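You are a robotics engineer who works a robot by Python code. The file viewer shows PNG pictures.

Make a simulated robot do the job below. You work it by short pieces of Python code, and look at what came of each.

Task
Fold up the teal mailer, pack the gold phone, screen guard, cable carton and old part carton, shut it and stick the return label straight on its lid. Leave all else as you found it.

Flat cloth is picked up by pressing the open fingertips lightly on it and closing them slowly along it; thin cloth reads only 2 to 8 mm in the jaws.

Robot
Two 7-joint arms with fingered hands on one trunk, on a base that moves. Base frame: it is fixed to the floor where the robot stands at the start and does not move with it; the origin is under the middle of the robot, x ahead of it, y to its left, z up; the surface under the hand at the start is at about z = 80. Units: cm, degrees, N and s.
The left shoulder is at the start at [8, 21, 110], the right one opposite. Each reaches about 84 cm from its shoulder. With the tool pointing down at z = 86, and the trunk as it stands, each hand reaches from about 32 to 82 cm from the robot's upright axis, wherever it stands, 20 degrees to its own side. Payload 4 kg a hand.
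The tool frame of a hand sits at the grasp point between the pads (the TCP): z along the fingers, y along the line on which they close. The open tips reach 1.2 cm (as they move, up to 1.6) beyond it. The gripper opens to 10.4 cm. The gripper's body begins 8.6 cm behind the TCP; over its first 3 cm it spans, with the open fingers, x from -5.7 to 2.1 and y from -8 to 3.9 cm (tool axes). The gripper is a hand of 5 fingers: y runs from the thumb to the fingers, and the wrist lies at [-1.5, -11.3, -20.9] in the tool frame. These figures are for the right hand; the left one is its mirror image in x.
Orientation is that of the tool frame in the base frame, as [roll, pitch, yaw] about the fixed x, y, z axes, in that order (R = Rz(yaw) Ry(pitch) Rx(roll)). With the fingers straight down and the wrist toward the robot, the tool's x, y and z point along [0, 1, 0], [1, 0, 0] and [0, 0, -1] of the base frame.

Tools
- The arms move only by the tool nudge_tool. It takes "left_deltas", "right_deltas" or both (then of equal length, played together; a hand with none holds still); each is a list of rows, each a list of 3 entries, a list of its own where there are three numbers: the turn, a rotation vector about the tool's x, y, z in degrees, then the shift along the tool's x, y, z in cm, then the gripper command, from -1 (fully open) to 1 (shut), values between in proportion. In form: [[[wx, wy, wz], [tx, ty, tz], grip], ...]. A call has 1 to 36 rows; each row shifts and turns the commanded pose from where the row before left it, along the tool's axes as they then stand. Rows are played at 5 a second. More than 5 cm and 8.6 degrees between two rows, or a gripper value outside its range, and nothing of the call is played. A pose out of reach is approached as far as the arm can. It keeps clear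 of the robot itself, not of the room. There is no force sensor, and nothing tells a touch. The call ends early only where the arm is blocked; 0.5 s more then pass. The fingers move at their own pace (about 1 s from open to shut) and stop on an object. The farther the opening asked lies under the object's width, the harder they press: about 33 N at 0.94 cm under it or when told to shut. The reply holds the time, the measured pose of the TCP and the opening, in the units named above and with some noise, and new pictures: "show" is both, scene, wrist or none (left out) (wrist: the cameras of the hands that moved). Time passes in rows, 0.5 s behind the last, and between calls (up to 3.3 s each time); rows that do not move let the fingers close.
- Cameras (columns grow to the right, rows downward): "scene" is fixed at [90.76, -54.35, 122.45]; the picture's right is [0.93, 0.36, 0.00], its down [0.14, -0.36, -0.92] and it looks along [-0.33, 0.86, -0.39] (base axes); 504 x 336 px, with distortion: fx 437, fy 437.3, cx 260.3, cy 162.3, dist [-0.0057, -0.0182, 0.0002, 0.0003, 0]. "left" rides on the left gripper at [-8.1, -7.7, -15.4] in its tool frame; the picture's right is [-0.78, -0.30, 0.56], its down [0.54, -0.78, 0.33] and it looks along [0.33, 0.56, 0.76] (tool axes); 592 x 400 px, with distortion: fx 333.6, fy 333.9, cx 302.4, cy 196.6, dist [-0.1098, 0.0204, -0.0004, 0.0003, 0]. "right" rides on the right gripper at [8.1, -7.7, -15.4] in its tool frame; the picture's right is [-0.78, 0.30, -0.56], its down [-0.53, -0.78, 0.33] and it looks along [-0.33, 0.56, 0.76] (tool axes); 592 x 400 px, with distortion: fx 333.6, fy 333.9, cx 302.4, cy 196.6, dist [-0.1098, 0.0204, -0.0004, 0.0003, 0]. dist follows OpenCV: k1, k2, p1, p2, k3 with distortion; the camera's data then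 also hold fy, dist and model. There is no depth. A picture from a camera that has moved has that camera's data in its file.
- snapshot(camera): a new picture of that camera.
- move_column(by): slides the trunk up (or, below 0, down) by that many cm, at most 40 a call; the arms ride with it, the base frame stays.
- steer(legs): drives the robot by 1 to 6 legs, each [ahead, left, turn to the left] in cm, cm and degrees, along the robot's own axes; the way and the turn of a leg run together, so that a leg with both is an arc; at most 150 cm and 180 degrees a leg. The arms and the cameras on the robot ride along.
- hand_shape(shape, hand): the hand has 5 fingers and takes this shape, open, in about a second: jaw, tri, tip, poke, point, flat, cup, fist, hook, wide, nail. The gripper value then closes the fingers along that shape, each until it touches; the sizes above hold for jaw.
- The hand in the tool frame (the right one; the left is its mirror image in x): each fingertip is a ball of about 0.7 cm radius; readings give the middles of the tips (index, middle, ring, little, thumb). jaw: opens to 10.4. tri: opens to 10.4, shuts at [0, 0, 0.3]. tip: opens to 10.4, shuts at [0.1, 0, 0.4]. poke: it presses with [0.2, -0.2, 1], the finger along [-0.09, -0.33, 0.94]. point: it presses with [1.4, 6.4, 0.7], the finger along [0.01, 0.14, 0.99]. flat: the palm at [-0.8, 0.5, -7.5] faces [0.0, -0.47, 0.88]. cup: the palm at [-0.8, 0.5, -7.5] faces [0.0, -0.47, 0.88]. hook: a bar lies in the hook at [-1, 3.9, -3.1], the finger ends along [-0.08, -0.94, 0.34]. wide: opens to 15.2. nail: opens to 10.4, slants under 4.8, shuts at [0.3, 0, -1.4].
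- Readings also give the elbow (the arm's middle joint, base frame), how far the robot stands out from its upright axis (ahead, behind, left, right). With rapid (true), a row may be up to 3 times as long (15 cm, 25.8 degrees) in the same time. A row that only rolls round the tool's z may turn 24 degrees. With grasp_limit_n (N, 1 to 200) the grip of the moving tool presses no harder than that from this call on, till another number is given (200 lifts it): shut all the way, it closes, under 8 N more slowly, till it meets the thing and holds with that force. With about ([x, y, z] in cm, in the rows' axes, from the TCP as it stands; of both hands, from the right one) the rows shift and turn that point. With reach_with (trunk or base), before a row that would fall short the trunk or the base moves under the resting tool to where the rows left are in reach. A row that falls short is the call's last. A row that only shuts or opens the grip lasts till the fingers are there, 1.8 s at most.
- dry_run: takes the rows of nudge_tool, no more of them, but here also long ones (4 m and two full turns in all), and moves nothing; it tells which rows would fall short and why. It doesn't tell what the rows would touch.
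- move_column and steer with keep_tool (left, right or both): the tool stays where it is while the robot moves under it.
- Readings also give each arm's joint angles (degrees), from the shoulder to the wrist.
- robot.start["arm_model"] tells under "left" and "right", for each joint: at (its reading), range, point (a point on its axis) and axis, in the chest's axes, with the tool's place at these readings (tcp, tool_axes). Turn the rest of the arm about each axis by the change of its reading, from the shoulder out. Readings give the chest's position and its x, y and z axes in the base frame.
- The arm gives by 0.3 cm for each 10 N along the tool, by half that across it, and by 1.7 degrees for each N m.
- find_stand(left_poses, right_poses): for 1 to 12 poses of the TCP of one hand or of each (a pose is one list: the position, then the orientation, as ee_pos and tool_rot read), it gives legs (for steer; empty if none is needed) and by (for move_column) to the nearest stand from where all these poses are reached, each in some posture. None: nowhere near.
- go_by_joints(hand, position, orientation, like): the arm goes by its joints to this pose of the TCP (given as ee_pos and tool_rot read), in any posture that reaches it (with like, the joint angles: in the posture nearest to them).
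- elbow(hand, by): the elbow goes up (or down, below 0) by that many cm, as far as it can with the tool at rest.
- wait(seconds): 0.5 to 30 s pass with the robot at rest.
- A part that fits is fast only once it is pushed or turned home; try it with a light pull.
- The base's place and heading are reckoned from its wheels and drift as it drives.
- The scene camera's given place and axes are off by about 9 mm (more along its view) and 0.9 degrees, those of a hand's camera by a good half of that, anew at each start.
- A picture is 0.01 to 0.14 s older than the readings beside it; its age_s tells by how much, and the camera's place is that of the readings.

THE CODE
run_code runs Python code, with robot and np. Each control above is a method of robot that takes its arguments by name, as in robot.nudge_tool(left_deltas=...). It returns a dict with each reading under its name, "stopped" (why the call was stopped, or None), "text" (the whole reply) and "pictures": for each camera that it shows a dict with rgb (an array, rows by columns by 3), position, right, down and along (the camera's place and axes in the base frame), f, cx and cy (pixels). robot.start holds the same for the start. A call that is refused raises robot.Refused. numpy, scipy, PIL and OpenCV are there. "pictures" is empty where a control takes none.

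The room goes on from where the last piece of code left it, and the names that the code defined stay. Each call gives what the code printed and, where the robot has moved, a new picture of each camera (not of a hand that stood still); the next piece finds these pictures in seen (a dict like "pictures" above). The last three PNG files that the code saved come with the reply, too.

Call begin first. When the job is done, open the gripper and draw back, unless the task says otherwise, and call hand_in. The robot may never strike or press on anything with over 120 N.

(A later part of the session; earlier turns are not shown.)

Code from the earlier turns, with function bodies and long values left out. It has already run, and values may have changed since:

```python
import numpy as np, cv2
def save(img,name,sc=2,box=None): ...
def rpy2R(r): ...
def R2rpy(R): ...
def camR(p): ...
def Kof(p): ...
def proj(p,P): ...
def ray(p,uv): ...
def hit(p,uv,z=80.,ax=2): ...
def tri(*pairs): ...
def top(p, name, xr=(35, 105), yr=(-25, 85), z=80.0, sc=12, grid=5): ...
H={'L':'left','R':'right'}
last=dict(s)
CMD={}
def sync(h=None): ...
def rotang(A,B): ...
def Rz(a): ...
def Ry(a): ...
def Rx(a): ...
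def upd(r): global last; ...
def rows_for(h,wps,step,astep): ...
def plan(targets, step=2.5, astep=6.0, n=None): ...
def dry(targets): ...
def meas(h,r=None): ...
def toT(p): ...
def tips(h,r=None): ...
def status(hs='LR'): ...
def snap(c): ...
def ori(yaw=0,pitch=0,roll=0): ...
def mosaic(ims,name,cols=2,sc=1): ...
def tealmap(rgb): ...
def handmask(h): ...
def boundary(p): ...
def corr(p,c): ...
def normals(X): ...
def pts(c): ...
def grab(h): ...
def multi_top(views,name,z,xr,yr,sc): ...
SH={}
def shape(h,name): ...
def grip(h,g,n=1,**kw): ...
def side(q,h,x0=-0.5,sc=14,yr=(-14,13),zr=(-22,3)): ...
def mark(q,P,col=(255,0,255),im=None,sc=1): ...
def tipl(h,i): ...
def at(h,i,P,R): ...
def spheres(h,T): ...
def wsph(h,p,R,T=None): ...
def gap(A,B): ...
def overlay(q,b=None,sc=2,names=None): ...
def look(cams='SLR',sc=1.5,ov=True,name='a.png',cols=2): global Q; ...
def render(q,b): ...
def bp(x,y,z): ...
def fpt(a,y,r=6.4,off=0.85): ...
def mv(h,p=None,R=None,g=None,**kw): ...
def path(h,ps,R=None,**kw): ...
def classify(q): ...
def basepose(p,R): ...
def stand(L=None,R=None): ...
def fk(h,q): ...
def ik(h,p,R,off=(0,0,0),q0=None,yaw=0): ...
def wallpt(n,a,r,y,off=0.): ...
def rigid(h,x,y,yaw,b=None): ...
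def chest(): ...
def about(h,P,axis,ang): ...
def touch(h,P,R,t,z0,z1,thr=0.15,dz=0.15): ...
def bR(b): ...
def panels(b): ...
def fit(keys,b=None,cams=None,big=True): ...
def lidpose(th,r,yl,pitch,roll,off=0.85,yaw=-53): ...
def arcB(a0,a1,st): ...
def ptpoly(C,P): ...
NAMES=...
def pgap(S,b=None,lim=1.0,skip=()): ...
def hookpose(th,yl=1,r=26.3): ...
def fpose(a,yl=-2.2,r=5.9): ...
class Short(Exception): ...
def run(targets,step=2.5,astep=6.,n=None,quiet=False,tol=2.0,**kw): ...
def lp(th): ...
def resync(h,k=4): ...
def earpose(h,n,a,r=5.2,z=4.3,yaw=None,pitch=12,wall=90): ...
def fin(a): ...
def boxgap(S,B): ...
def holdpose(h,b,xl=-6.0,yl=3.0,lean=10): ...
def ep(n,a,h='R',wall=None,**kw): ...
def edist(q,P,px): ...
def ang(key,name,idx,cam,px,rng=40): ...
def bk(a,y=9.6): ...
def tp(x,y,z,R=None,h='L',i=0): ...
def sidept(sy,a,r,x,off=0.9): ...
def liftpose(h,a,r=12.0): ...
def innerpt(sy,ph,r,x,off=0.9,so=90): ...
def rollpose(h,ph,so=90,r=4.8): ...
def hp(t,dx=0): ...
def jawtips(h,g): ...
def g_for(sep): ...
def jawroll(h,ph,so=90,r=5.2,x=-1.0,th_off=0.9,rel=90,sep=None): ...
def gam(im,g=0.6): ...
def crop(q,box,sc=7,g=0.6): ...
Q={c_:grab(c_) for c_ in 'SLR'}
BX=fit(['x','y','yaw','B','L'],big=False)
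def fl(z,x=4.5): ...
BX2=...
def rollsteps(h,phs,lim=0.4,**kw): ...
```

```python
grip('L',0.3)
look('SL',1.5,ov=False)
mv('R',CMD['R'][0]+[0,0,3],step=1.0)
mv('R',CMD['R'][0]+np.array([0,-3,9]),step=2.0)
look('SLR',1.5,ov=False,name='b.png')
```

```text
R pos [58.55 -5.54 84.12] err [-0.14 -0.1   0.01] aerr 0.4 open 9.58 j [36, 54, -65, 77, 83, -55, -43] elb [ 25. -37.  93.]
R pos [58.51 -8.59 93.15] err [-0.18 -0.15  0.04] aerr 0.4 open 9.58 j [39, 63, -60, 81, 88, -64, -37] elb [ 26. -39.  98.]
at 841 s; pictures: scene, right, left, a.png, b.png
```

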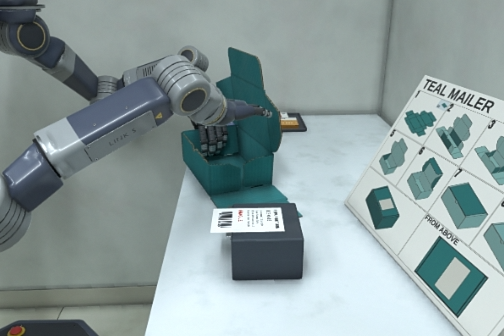

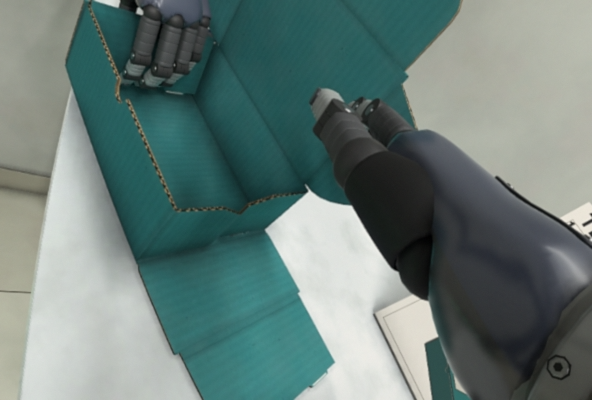

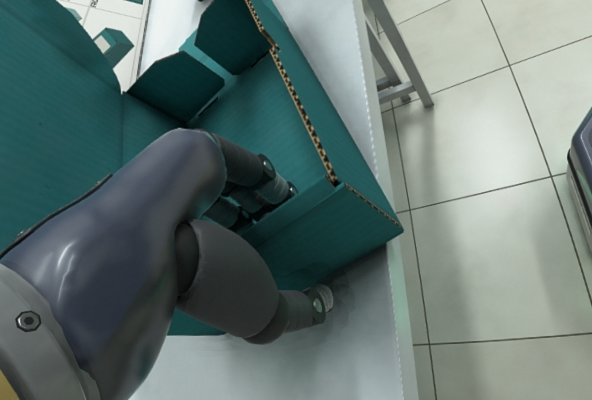

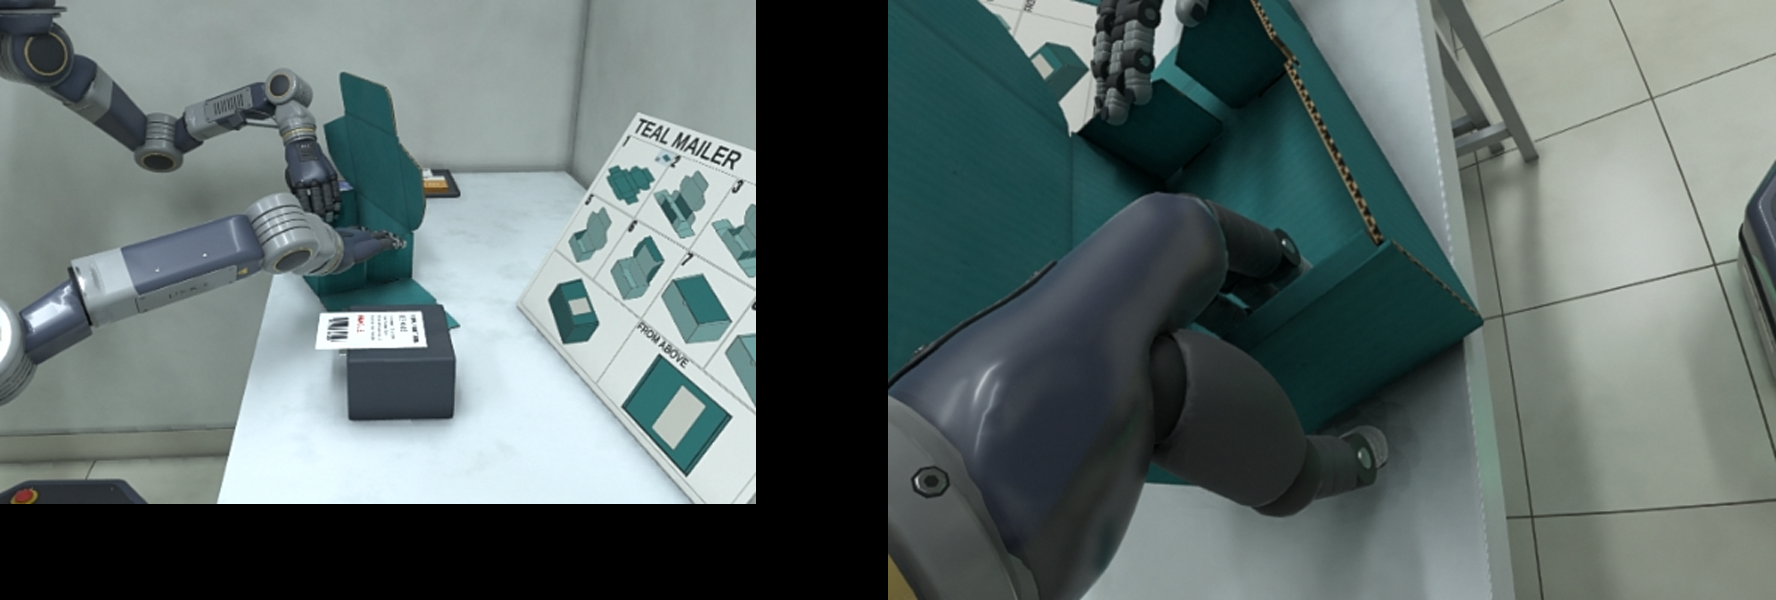

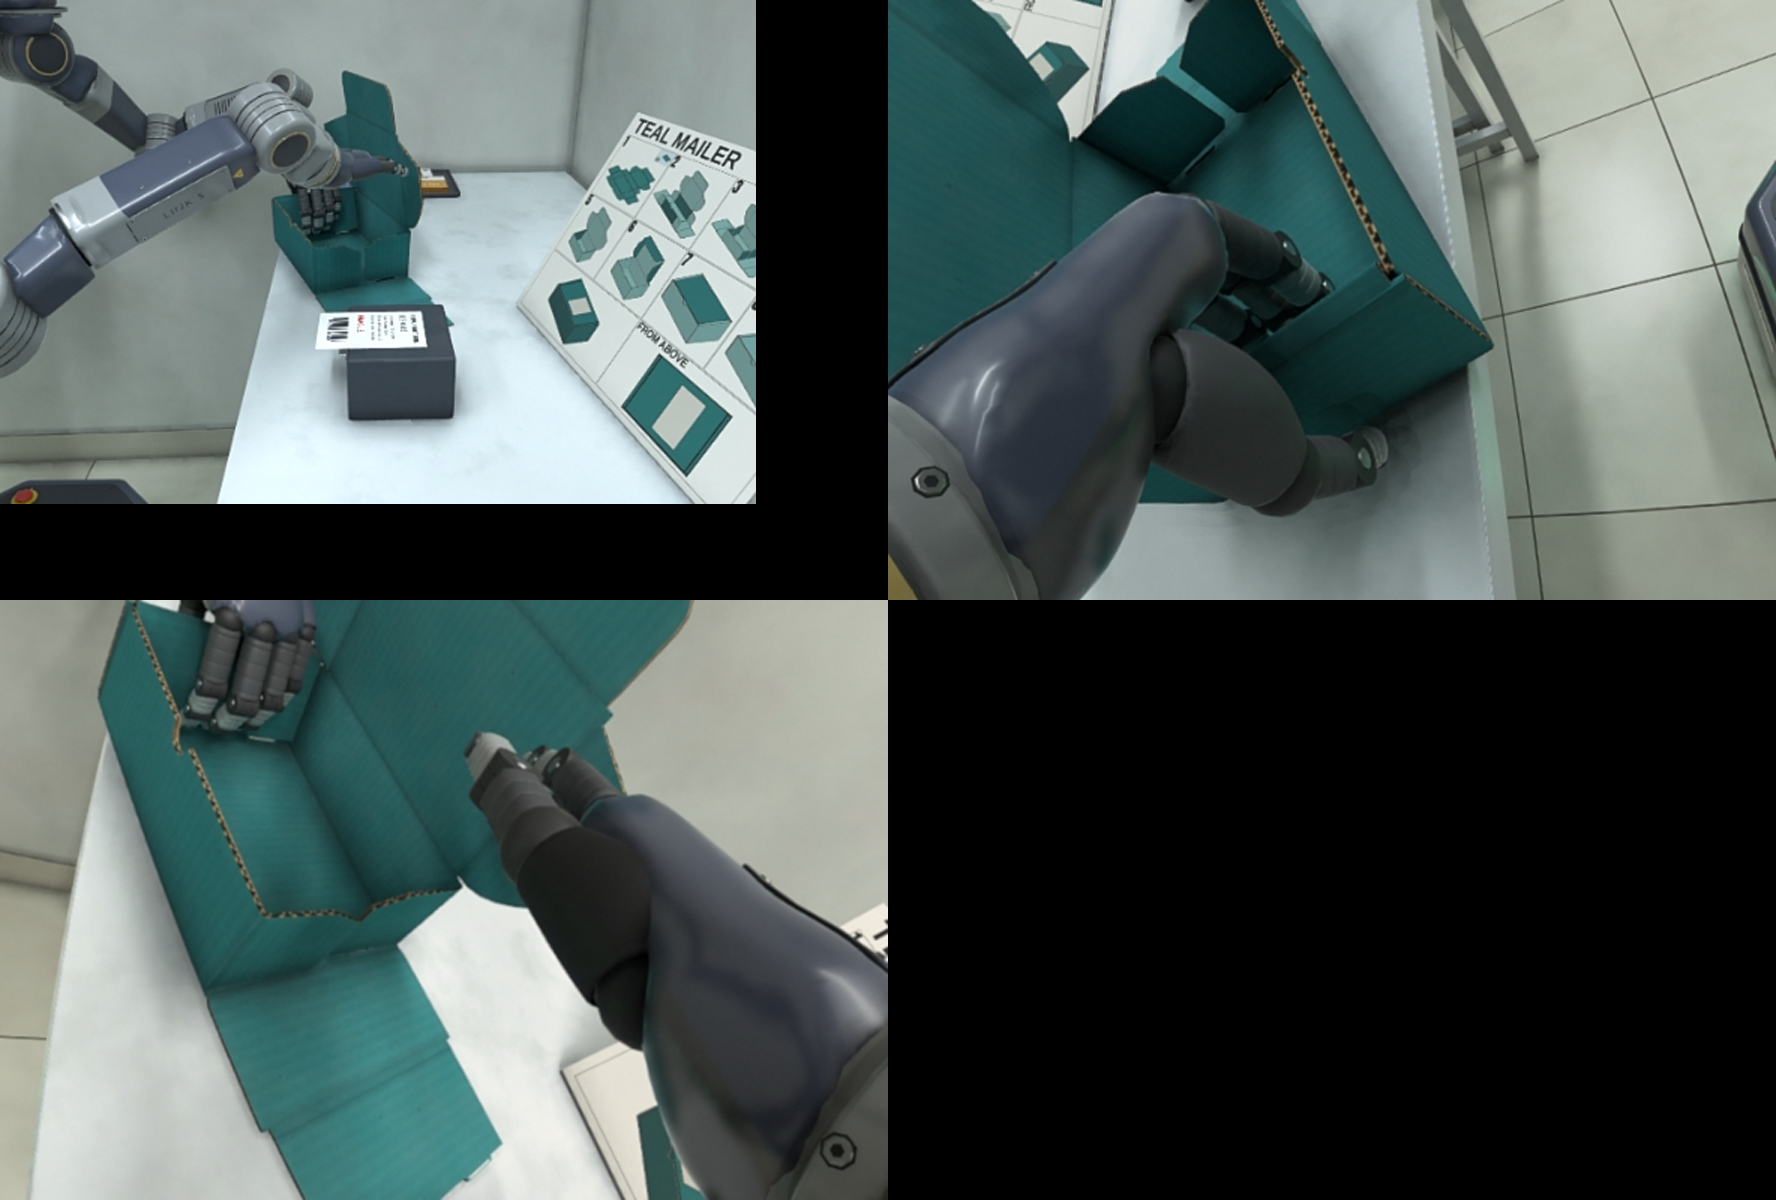

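```python
BX.update(PL=88,IL=88)
BX.update(fit(['x','y','yaw','B','L','SL'],big=True))
a=crop(Q['R'],(60,0,240,130),6); o=overlay(Q['R'],sc=6)[0:130*6,60*6:240*6]
b=crop(Q['S'],(175,115,275,185),10)
mosaic([a,gam(o,.6),b],'b.png')
print(np.round((tips('L')-bp(0,0,0))@Rz(BX['yaw']),1))
```

```text
fit 3971 {'x': 56.6, 'y': 10.5, 'yaw': 19.7, 'B': 88.0, 'L': 8.4, 'SL': 87.2}
[[-2.7  8.   2.1]
 [-1.   8.   2.1]
 [ 0.7  7.8  2.5]
 [ 2.2  7.7  3.7]
 [-2.1 13.   2.2]]
at 841 s; pictures: none, as the robot has not moved
```

View /workdir/runs/start0/b.png

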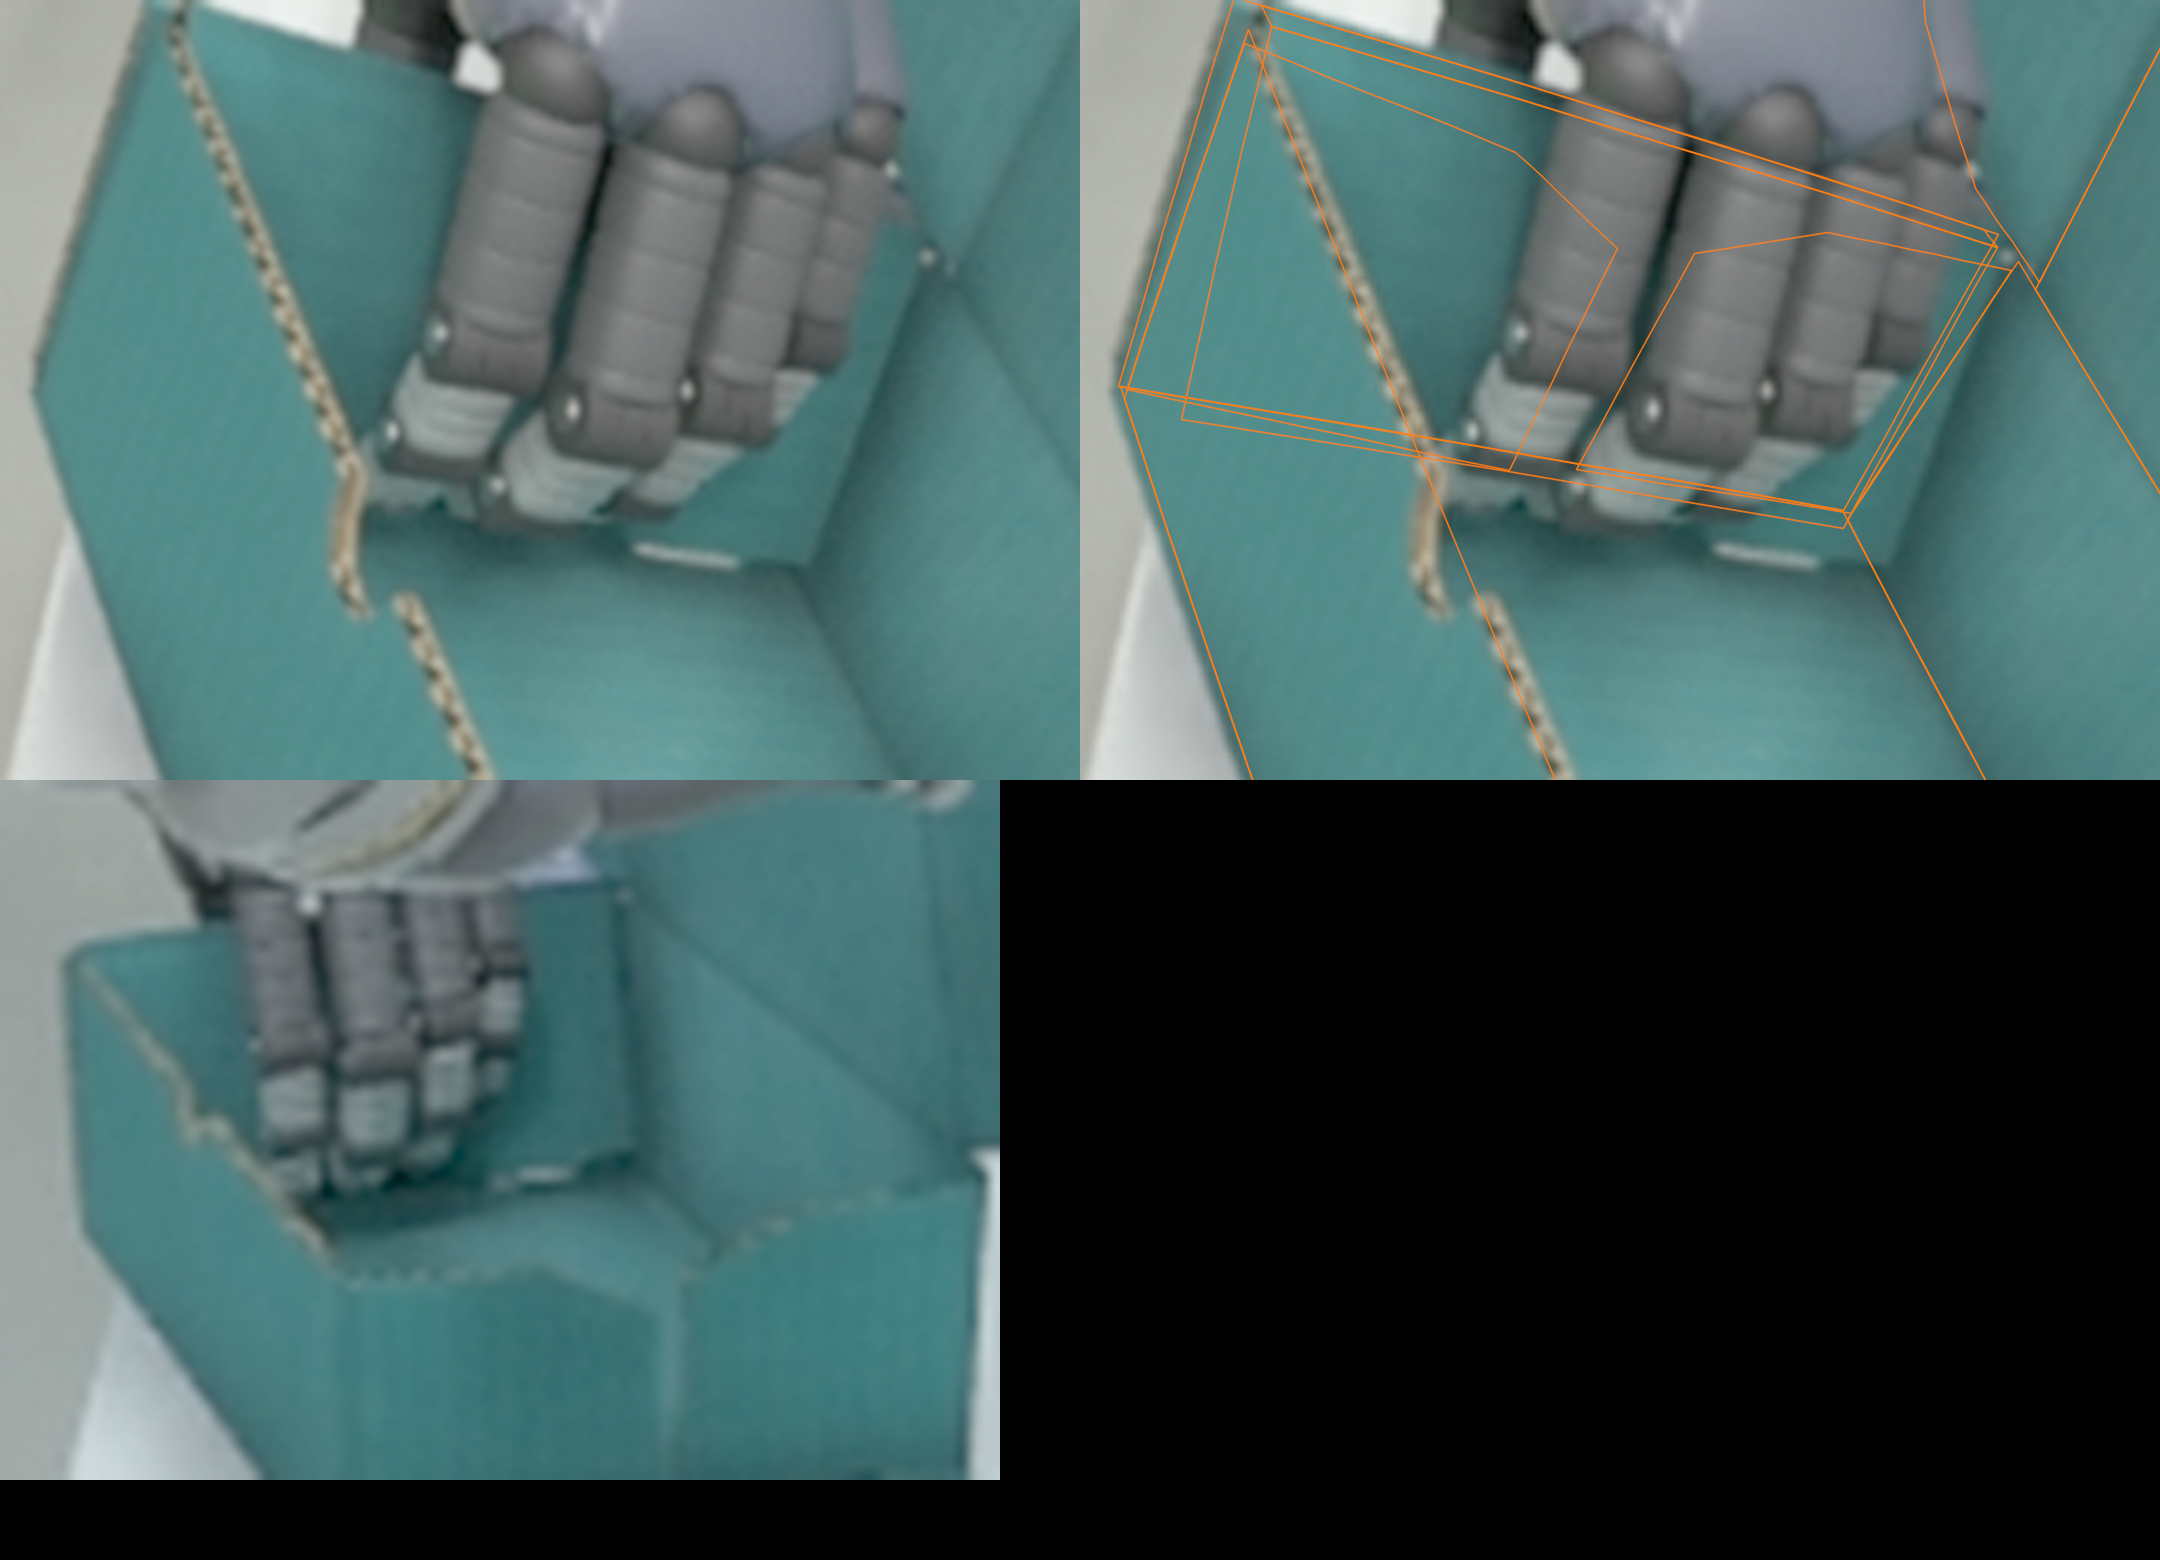

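```python
ims=[]
for ph in (170,176,181):
    mv('L',*jawroll('L',ph,x=-2.2,r=5.6),step=0.8,quiet=True); 
    q=grab('R'); ims.append(crop(q,(60,0,240,130),5))
grip('L',1.0); status('L')
look('SLR',1.5,ov=False); ims.append(crop(Q['R'],(60,0,240,130),5)); ims.append(crop(Q['S'],(175,115,265,180),10)); ims.append(crop(Q['L'],(230,130,410,260),5))
mosaic(ims,'c.png')
print(np.round((tips('L')-bp(0,0,0))@Rz(BX['yaw']),1))
```

```text
L pos [50.84 20.07 82.25] err [ 0.04 -0.23 -0.19] aerr 0.5 open 0.8 j [52, 52, -60, 86, 75, -86, -51] elb [20. 40. 92.]
[[-2.8  9.9  1.8]
 [-1.2  9.9  1.8]
 [ 0.5  9.9  2.2]
 [ 1.9 10.1  3.3]
 [-2.3 11.7  1.9]]
at 844 s; pictures: scene, left, a.png, c.png
```

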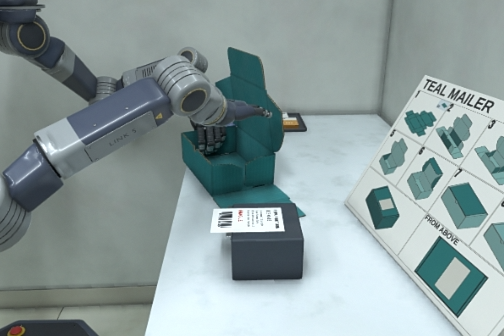

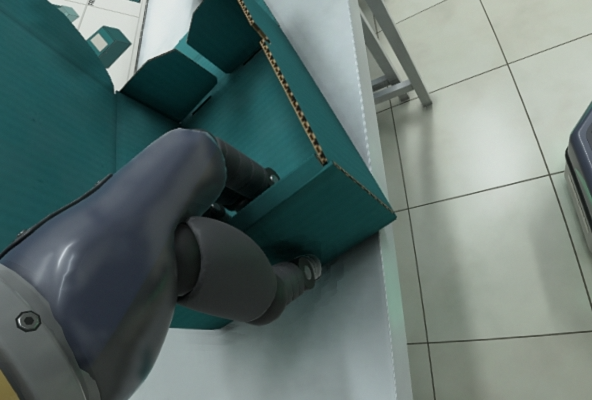

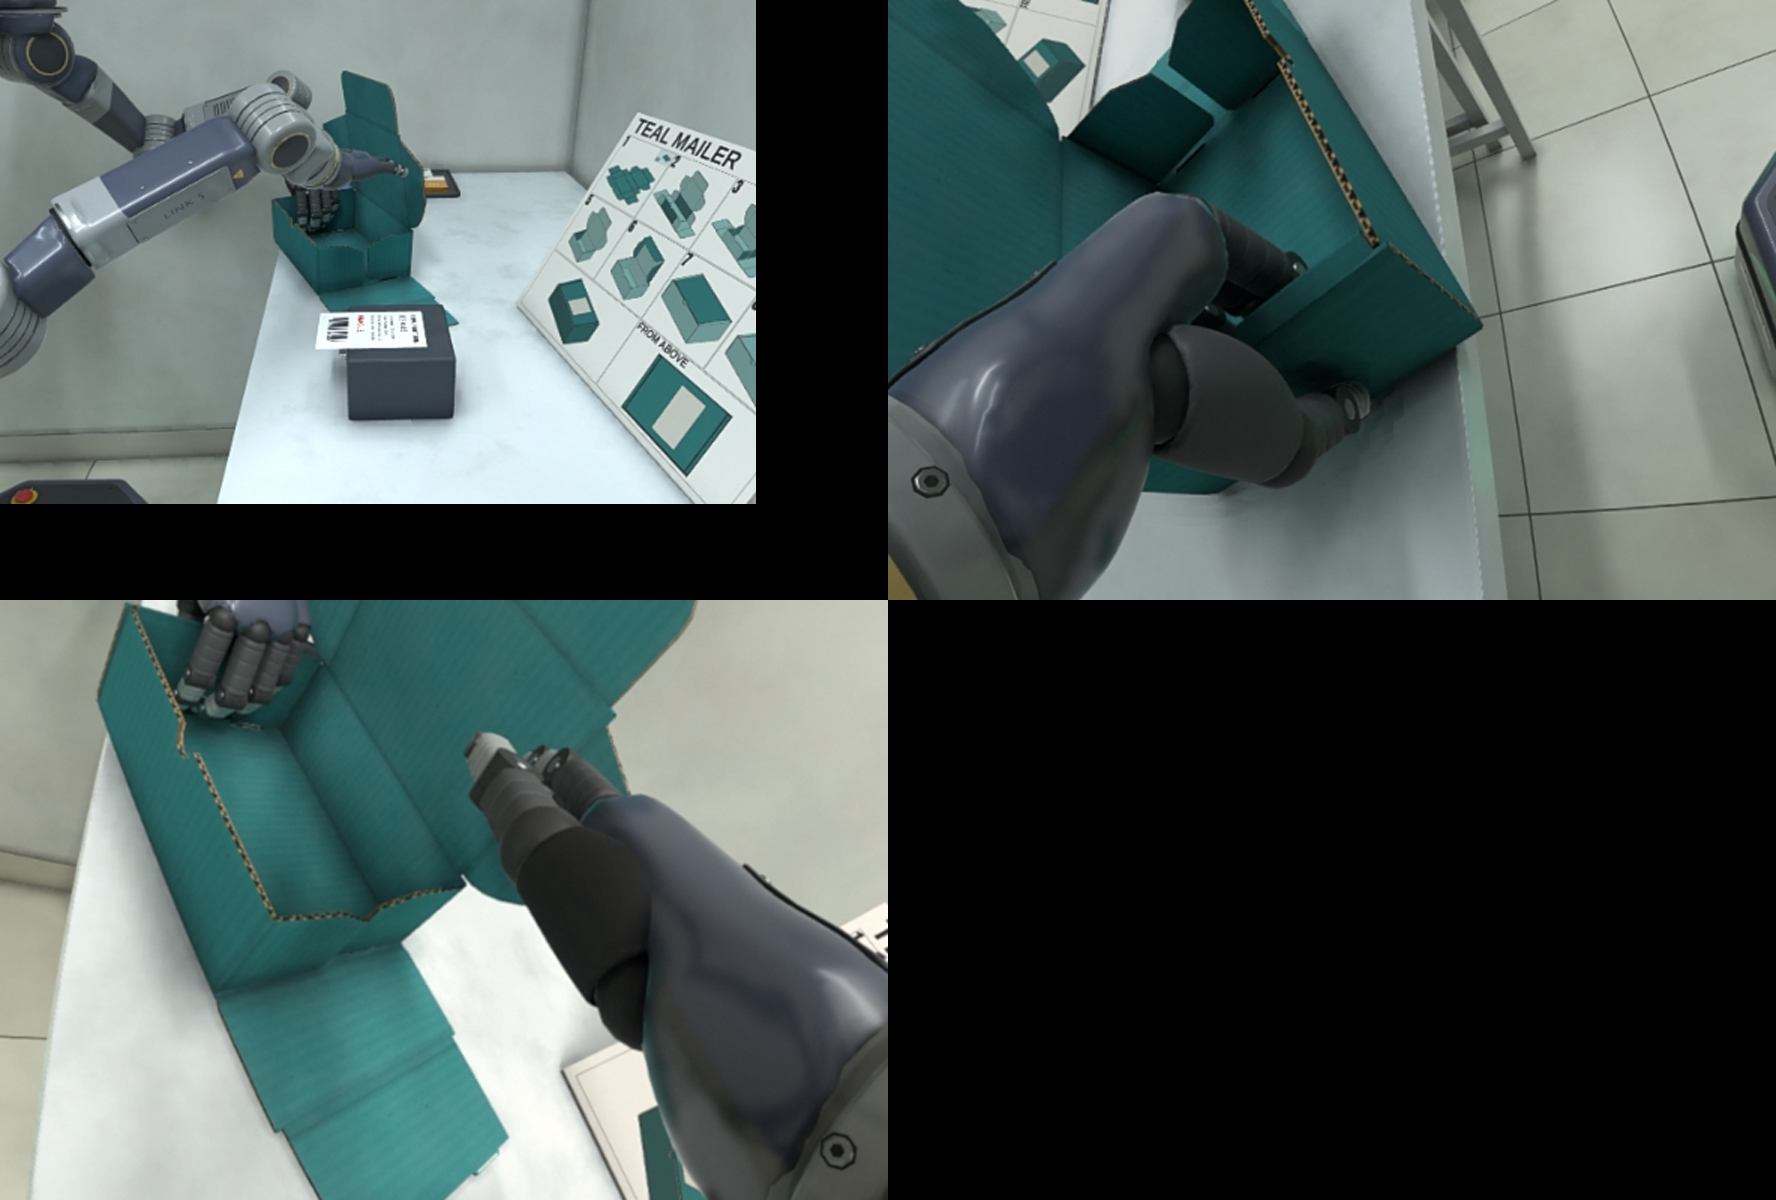

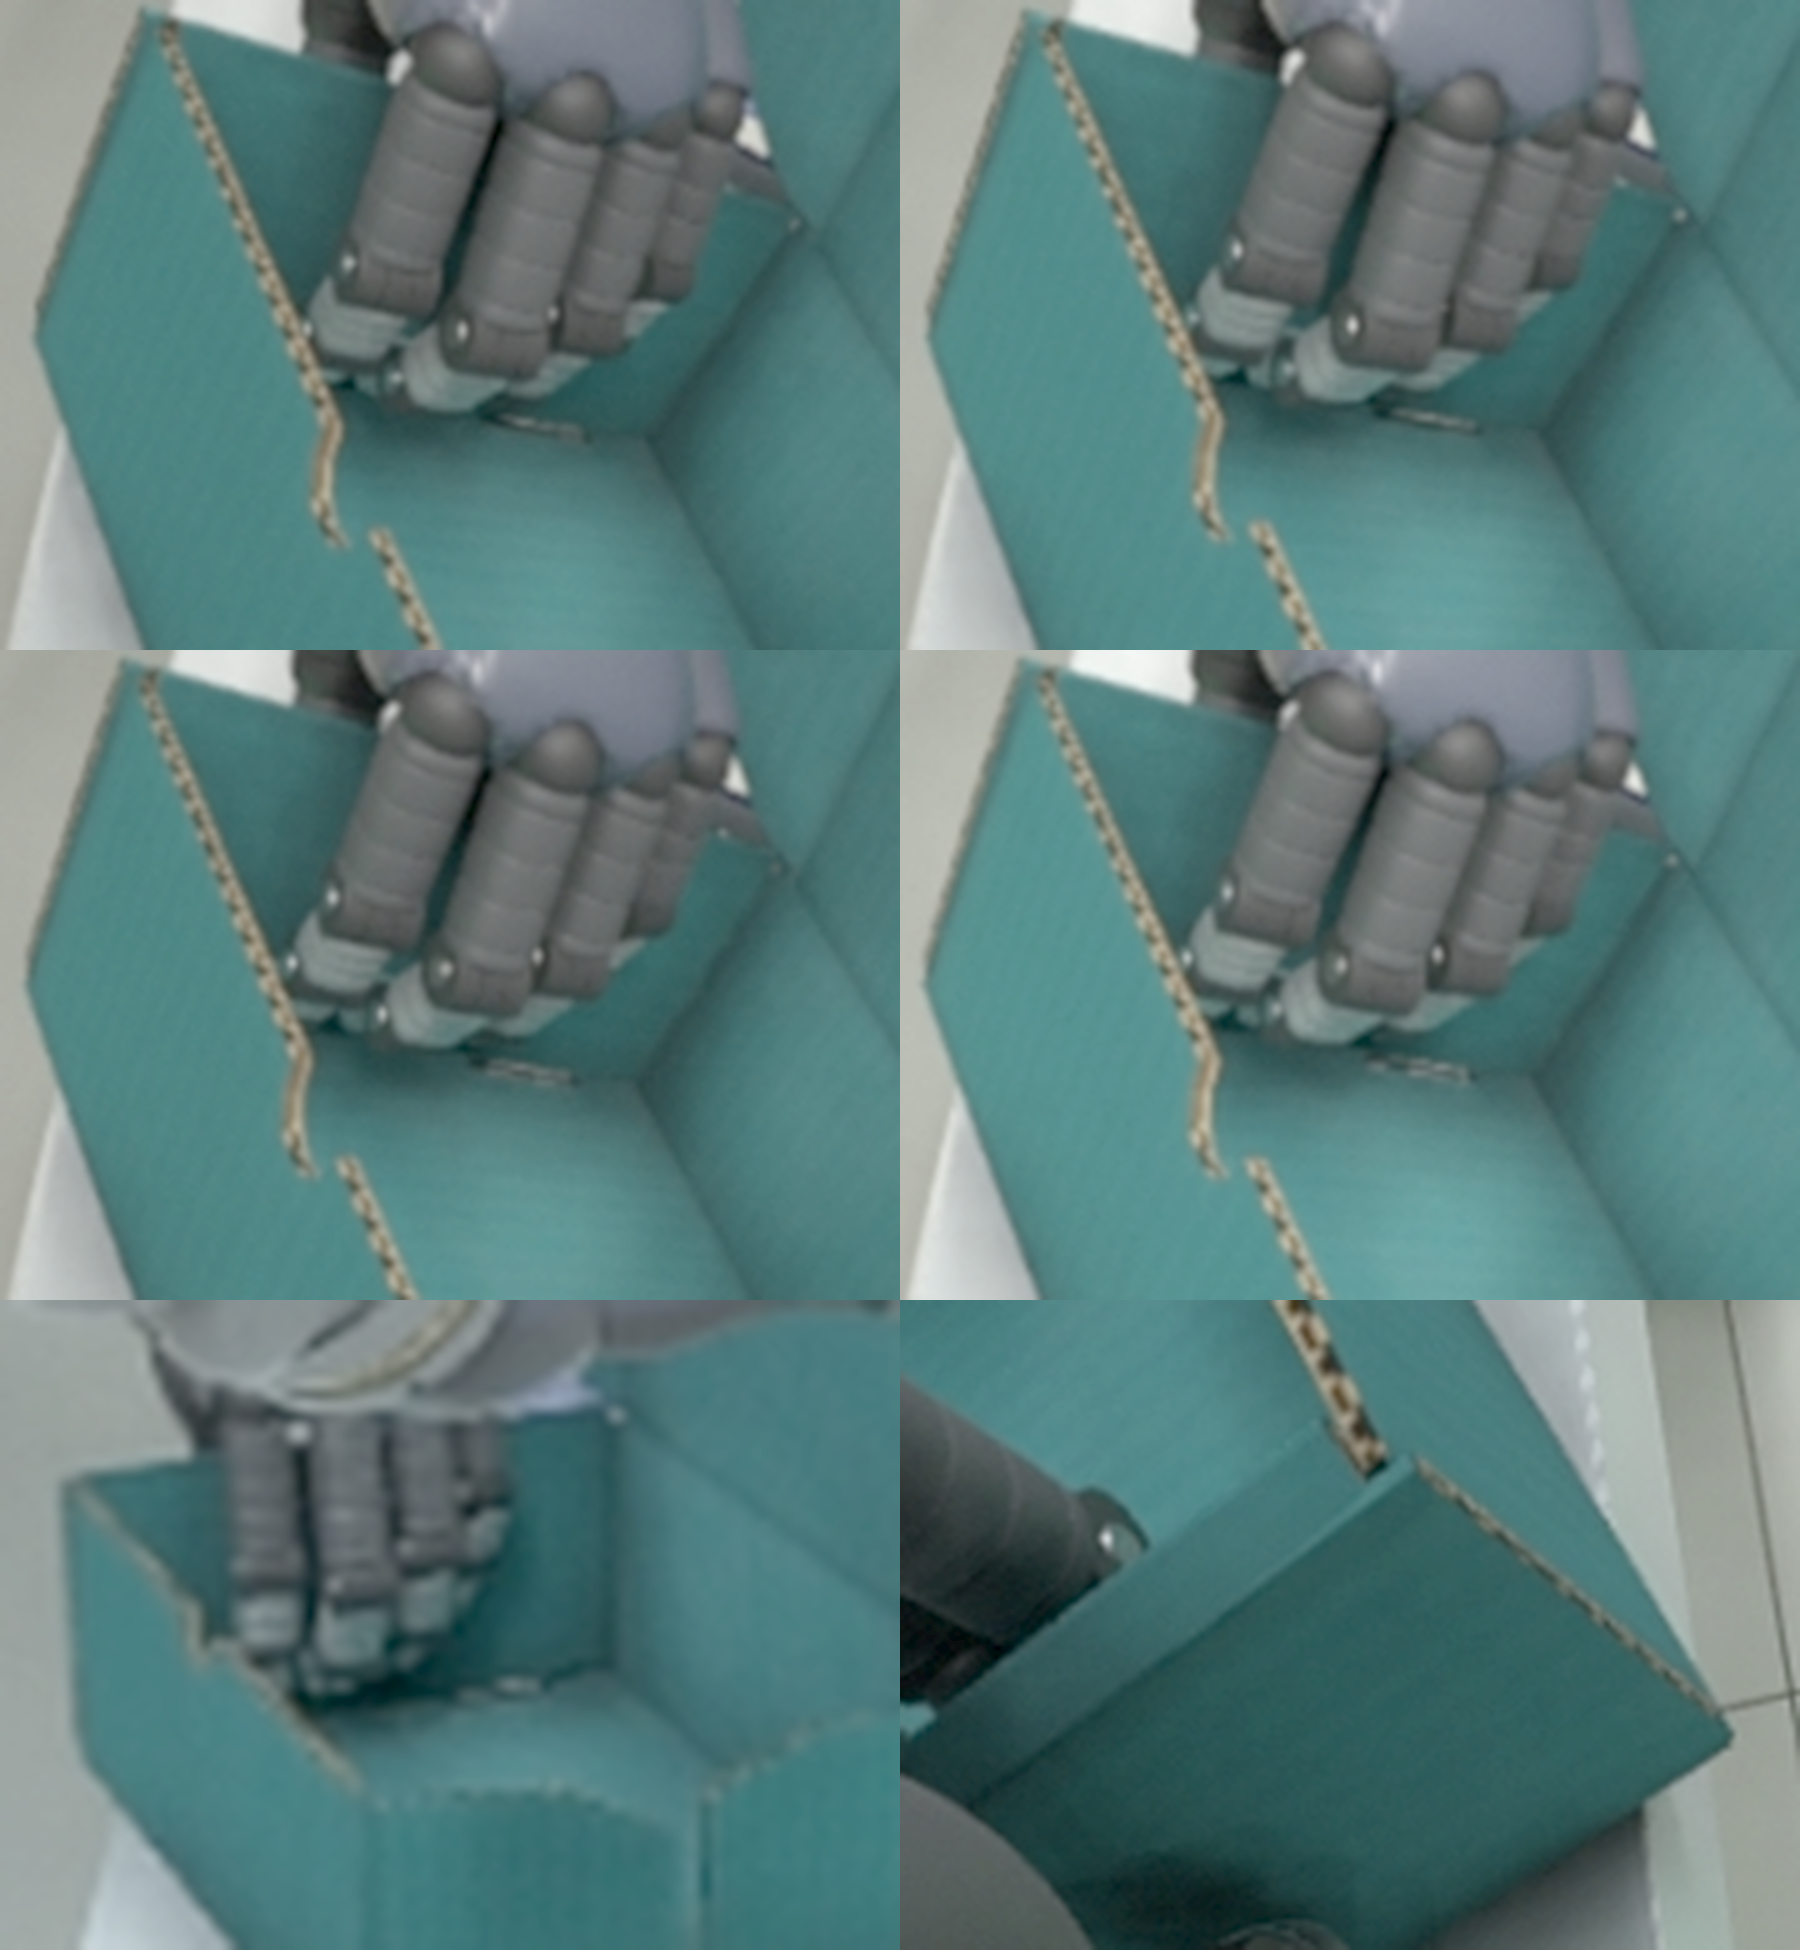

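```python
ims=[]
def shot():
    ims.append(crop(grab('R'),(100,30,230,110),7)); ims.append(crop(grab('L'),(270,140,400,220),7))
shot()
mv('L',CMD['L'][0]-[0,0,0.6],step=0.2); shot()
grip('L',0.7); status('L'); shot()
mosaic(ims,'c.png')
```

```text
L pos [50.78 20.25 82.31] err [-0.02 -0.06  0.47] aerr 0.5 open 0.82 j [52, 51, -60, 86, 75, -86, -52] elb [20. 40. 92.]
L pos [50.88 20.16 81.73] err [ 0.08 -0.14 -0.11] aerr 0.6 open 1.68 j [52, 51, -60, 86, 74, -86, -52] elb [20. 40. 92.]
at 846 s; pictures: scene, left, c.png
```

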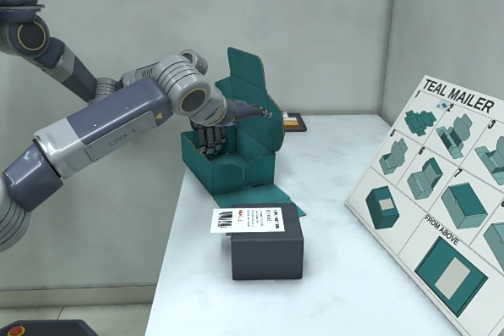

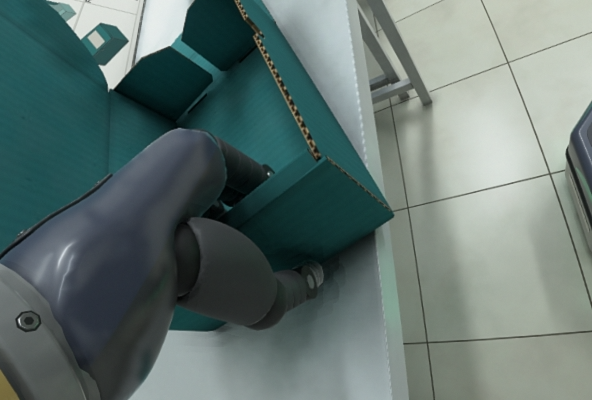

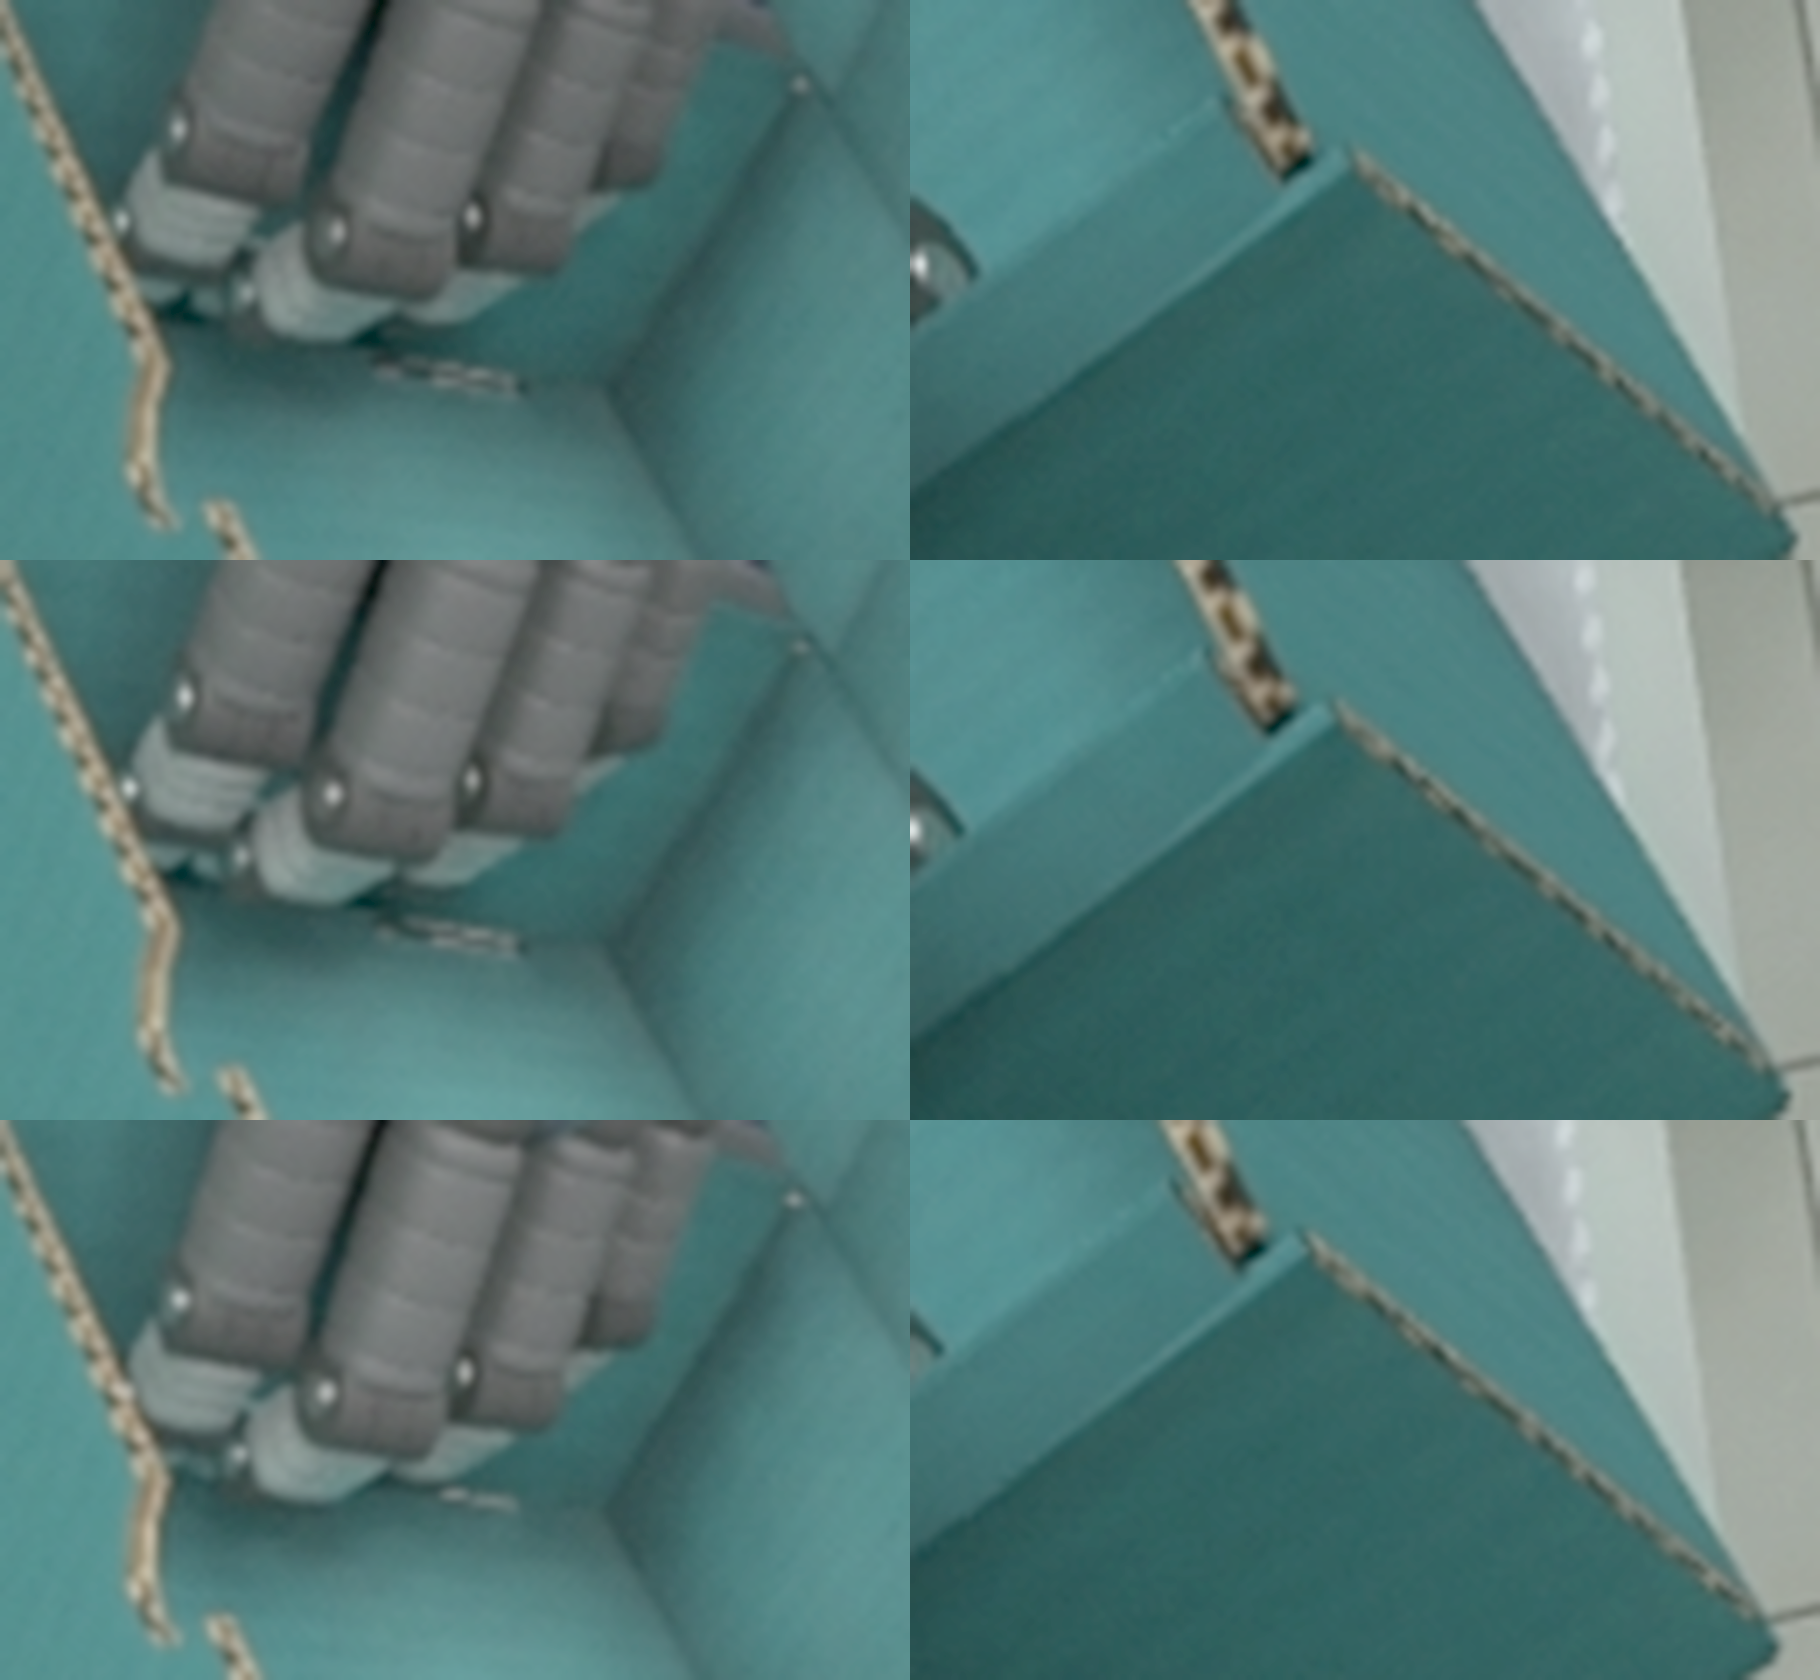

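```python
look('SLR',1.5)
BX.update(fit(['x','y','yaw','B','L'],big=False))
TP=np.array(SH['point'][-1][0],float); print(TP)
SLh=wsph('L',*meas('L'))
for yw in (20,35,50,65):
  for pt in (15,30,45):
    R=ori(BX['yaw']+yw,pt); p=bp(-6.0,11.0,8.4)-R@TP[0]
    S=wsph('R',p,R,TP); g_=gap(S,SLh)
    print(yw,pt,g_[0],NAMES[g_[1][0]],NAMES[g_[1][1]],pgap(S,lim=0.8,skip=('PL','IL','SL')),ik('R',p,R))
```

```text
fit 3926 {'x': 56.9, 'y': 10.5, 'yaw': 21.6, 'B': 89.9, 'L': 5.4}
[[ 1.44  6.47 -0.07]
 [-1.01 -0.61 -5.5 ]
 [-2.51 -1.1  -5.72]
 [-3.81 -1.1  -6.04]
 [ 1.85  3.2  -2.73]]
20 15 1.7 ix4 palm {'FL': (0.5, 'ix5')} (0.0, [3, 44, -66, 105, 15, -74, 34], [29.0, -24.0, 89.0], [32.0, 1.0, 104.0])
20 30 2.0 ix4 palm {'FL': (0.5, 'ix5')} (0.0, [7, 21, -62, 107, -3, -53, 23], [18.0, -24.0, 83.0], [30.0, -1.0, 98.0])
20 45 2.2 ix5 tb1 {'FL': (0.5, 'ix5')} (0.01, [9, 5, -56, 102, -12, -23, 15], [10.0, -23.0, 81.0], [29.0, -2.0, 91.0])
35 15 1.6 ix3 palm {'FL': (0.5, 'ix5')} (0.0, [11, 48, -66, 100, 36, -64, 13], [29.0, -27.0, 90.0], [37.0, -2.0, 104.0])
35 30 2.0 ix4 palm {'F': (0.8, 'md2'), 'FL': (0.5, 'ix5')} (0.0, [17, 27, -63, 103, 30, -47, -4], [20.0, -27.0, 84.0], [35.0, -5.0, 98.0])
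35 45 2.2 ix5 tb1 {'F': (-0.2, 'rg2'), 'FL': (0.5, 'ix5')} (0.0, [25, 14, -65, 97, 47, -26, -34], [14.0, -26.0, 82.0], [35.0, -6.0, 91.0])
50 15 1.4 ix3 palm {'FL': (0.5, 'ix5')} (0.0, [15, 56, -69, 91, 62, -57, -10], [32.0, -30.0, 94.0], [43.0, -4.0, 104.0])
50 30 1.8 ix4 palm {'F': (0.7, 'md2'), 'FL': (0.5, 'ix5')} (0.0, [22, 42, -70, 92, 66, -42, -27], [26.0, -31.0, 88.0], [42.0, -7.0, 98.0])
50 45 2.2 ix4 palm {'F': (-0.6, 'rg3'), 'FL': (0.5, 'ix5')} (0.0, [25, 30, -67, 87, 88, -33, -61], [20.0, -29.0, 85.0], [41.0, -8.0, 91.0])
65 15 1.2 ix3 palm {'FL': (0.5, 'ix5')} (0.0, [12, 62, -68, 77, 85, -59, -36], [34.0, -29.0, 96.0], [49.0, -4.0, 104.0])
65 30 1.4 md2 ix0 {'F': (0.6, 'th3'), 'FL': (0.5, 'ix5')} (0.0, [16, 49, -64, 77, 93, -52, -54], [29.0, -29.0, 91.0], [49.0, -7.0, 98.0])
65 45 1.3 md2 ix1 {'F': (-0.8, 'md5'), 'FL': (0.5, 'ix5')} (0.0, [14, 38, -55, 71, 106, -52, -78], [25.0, -27.0, 87.0], [49.0, -9.0, 91.0])
at 846 s; pictures: a.png
```

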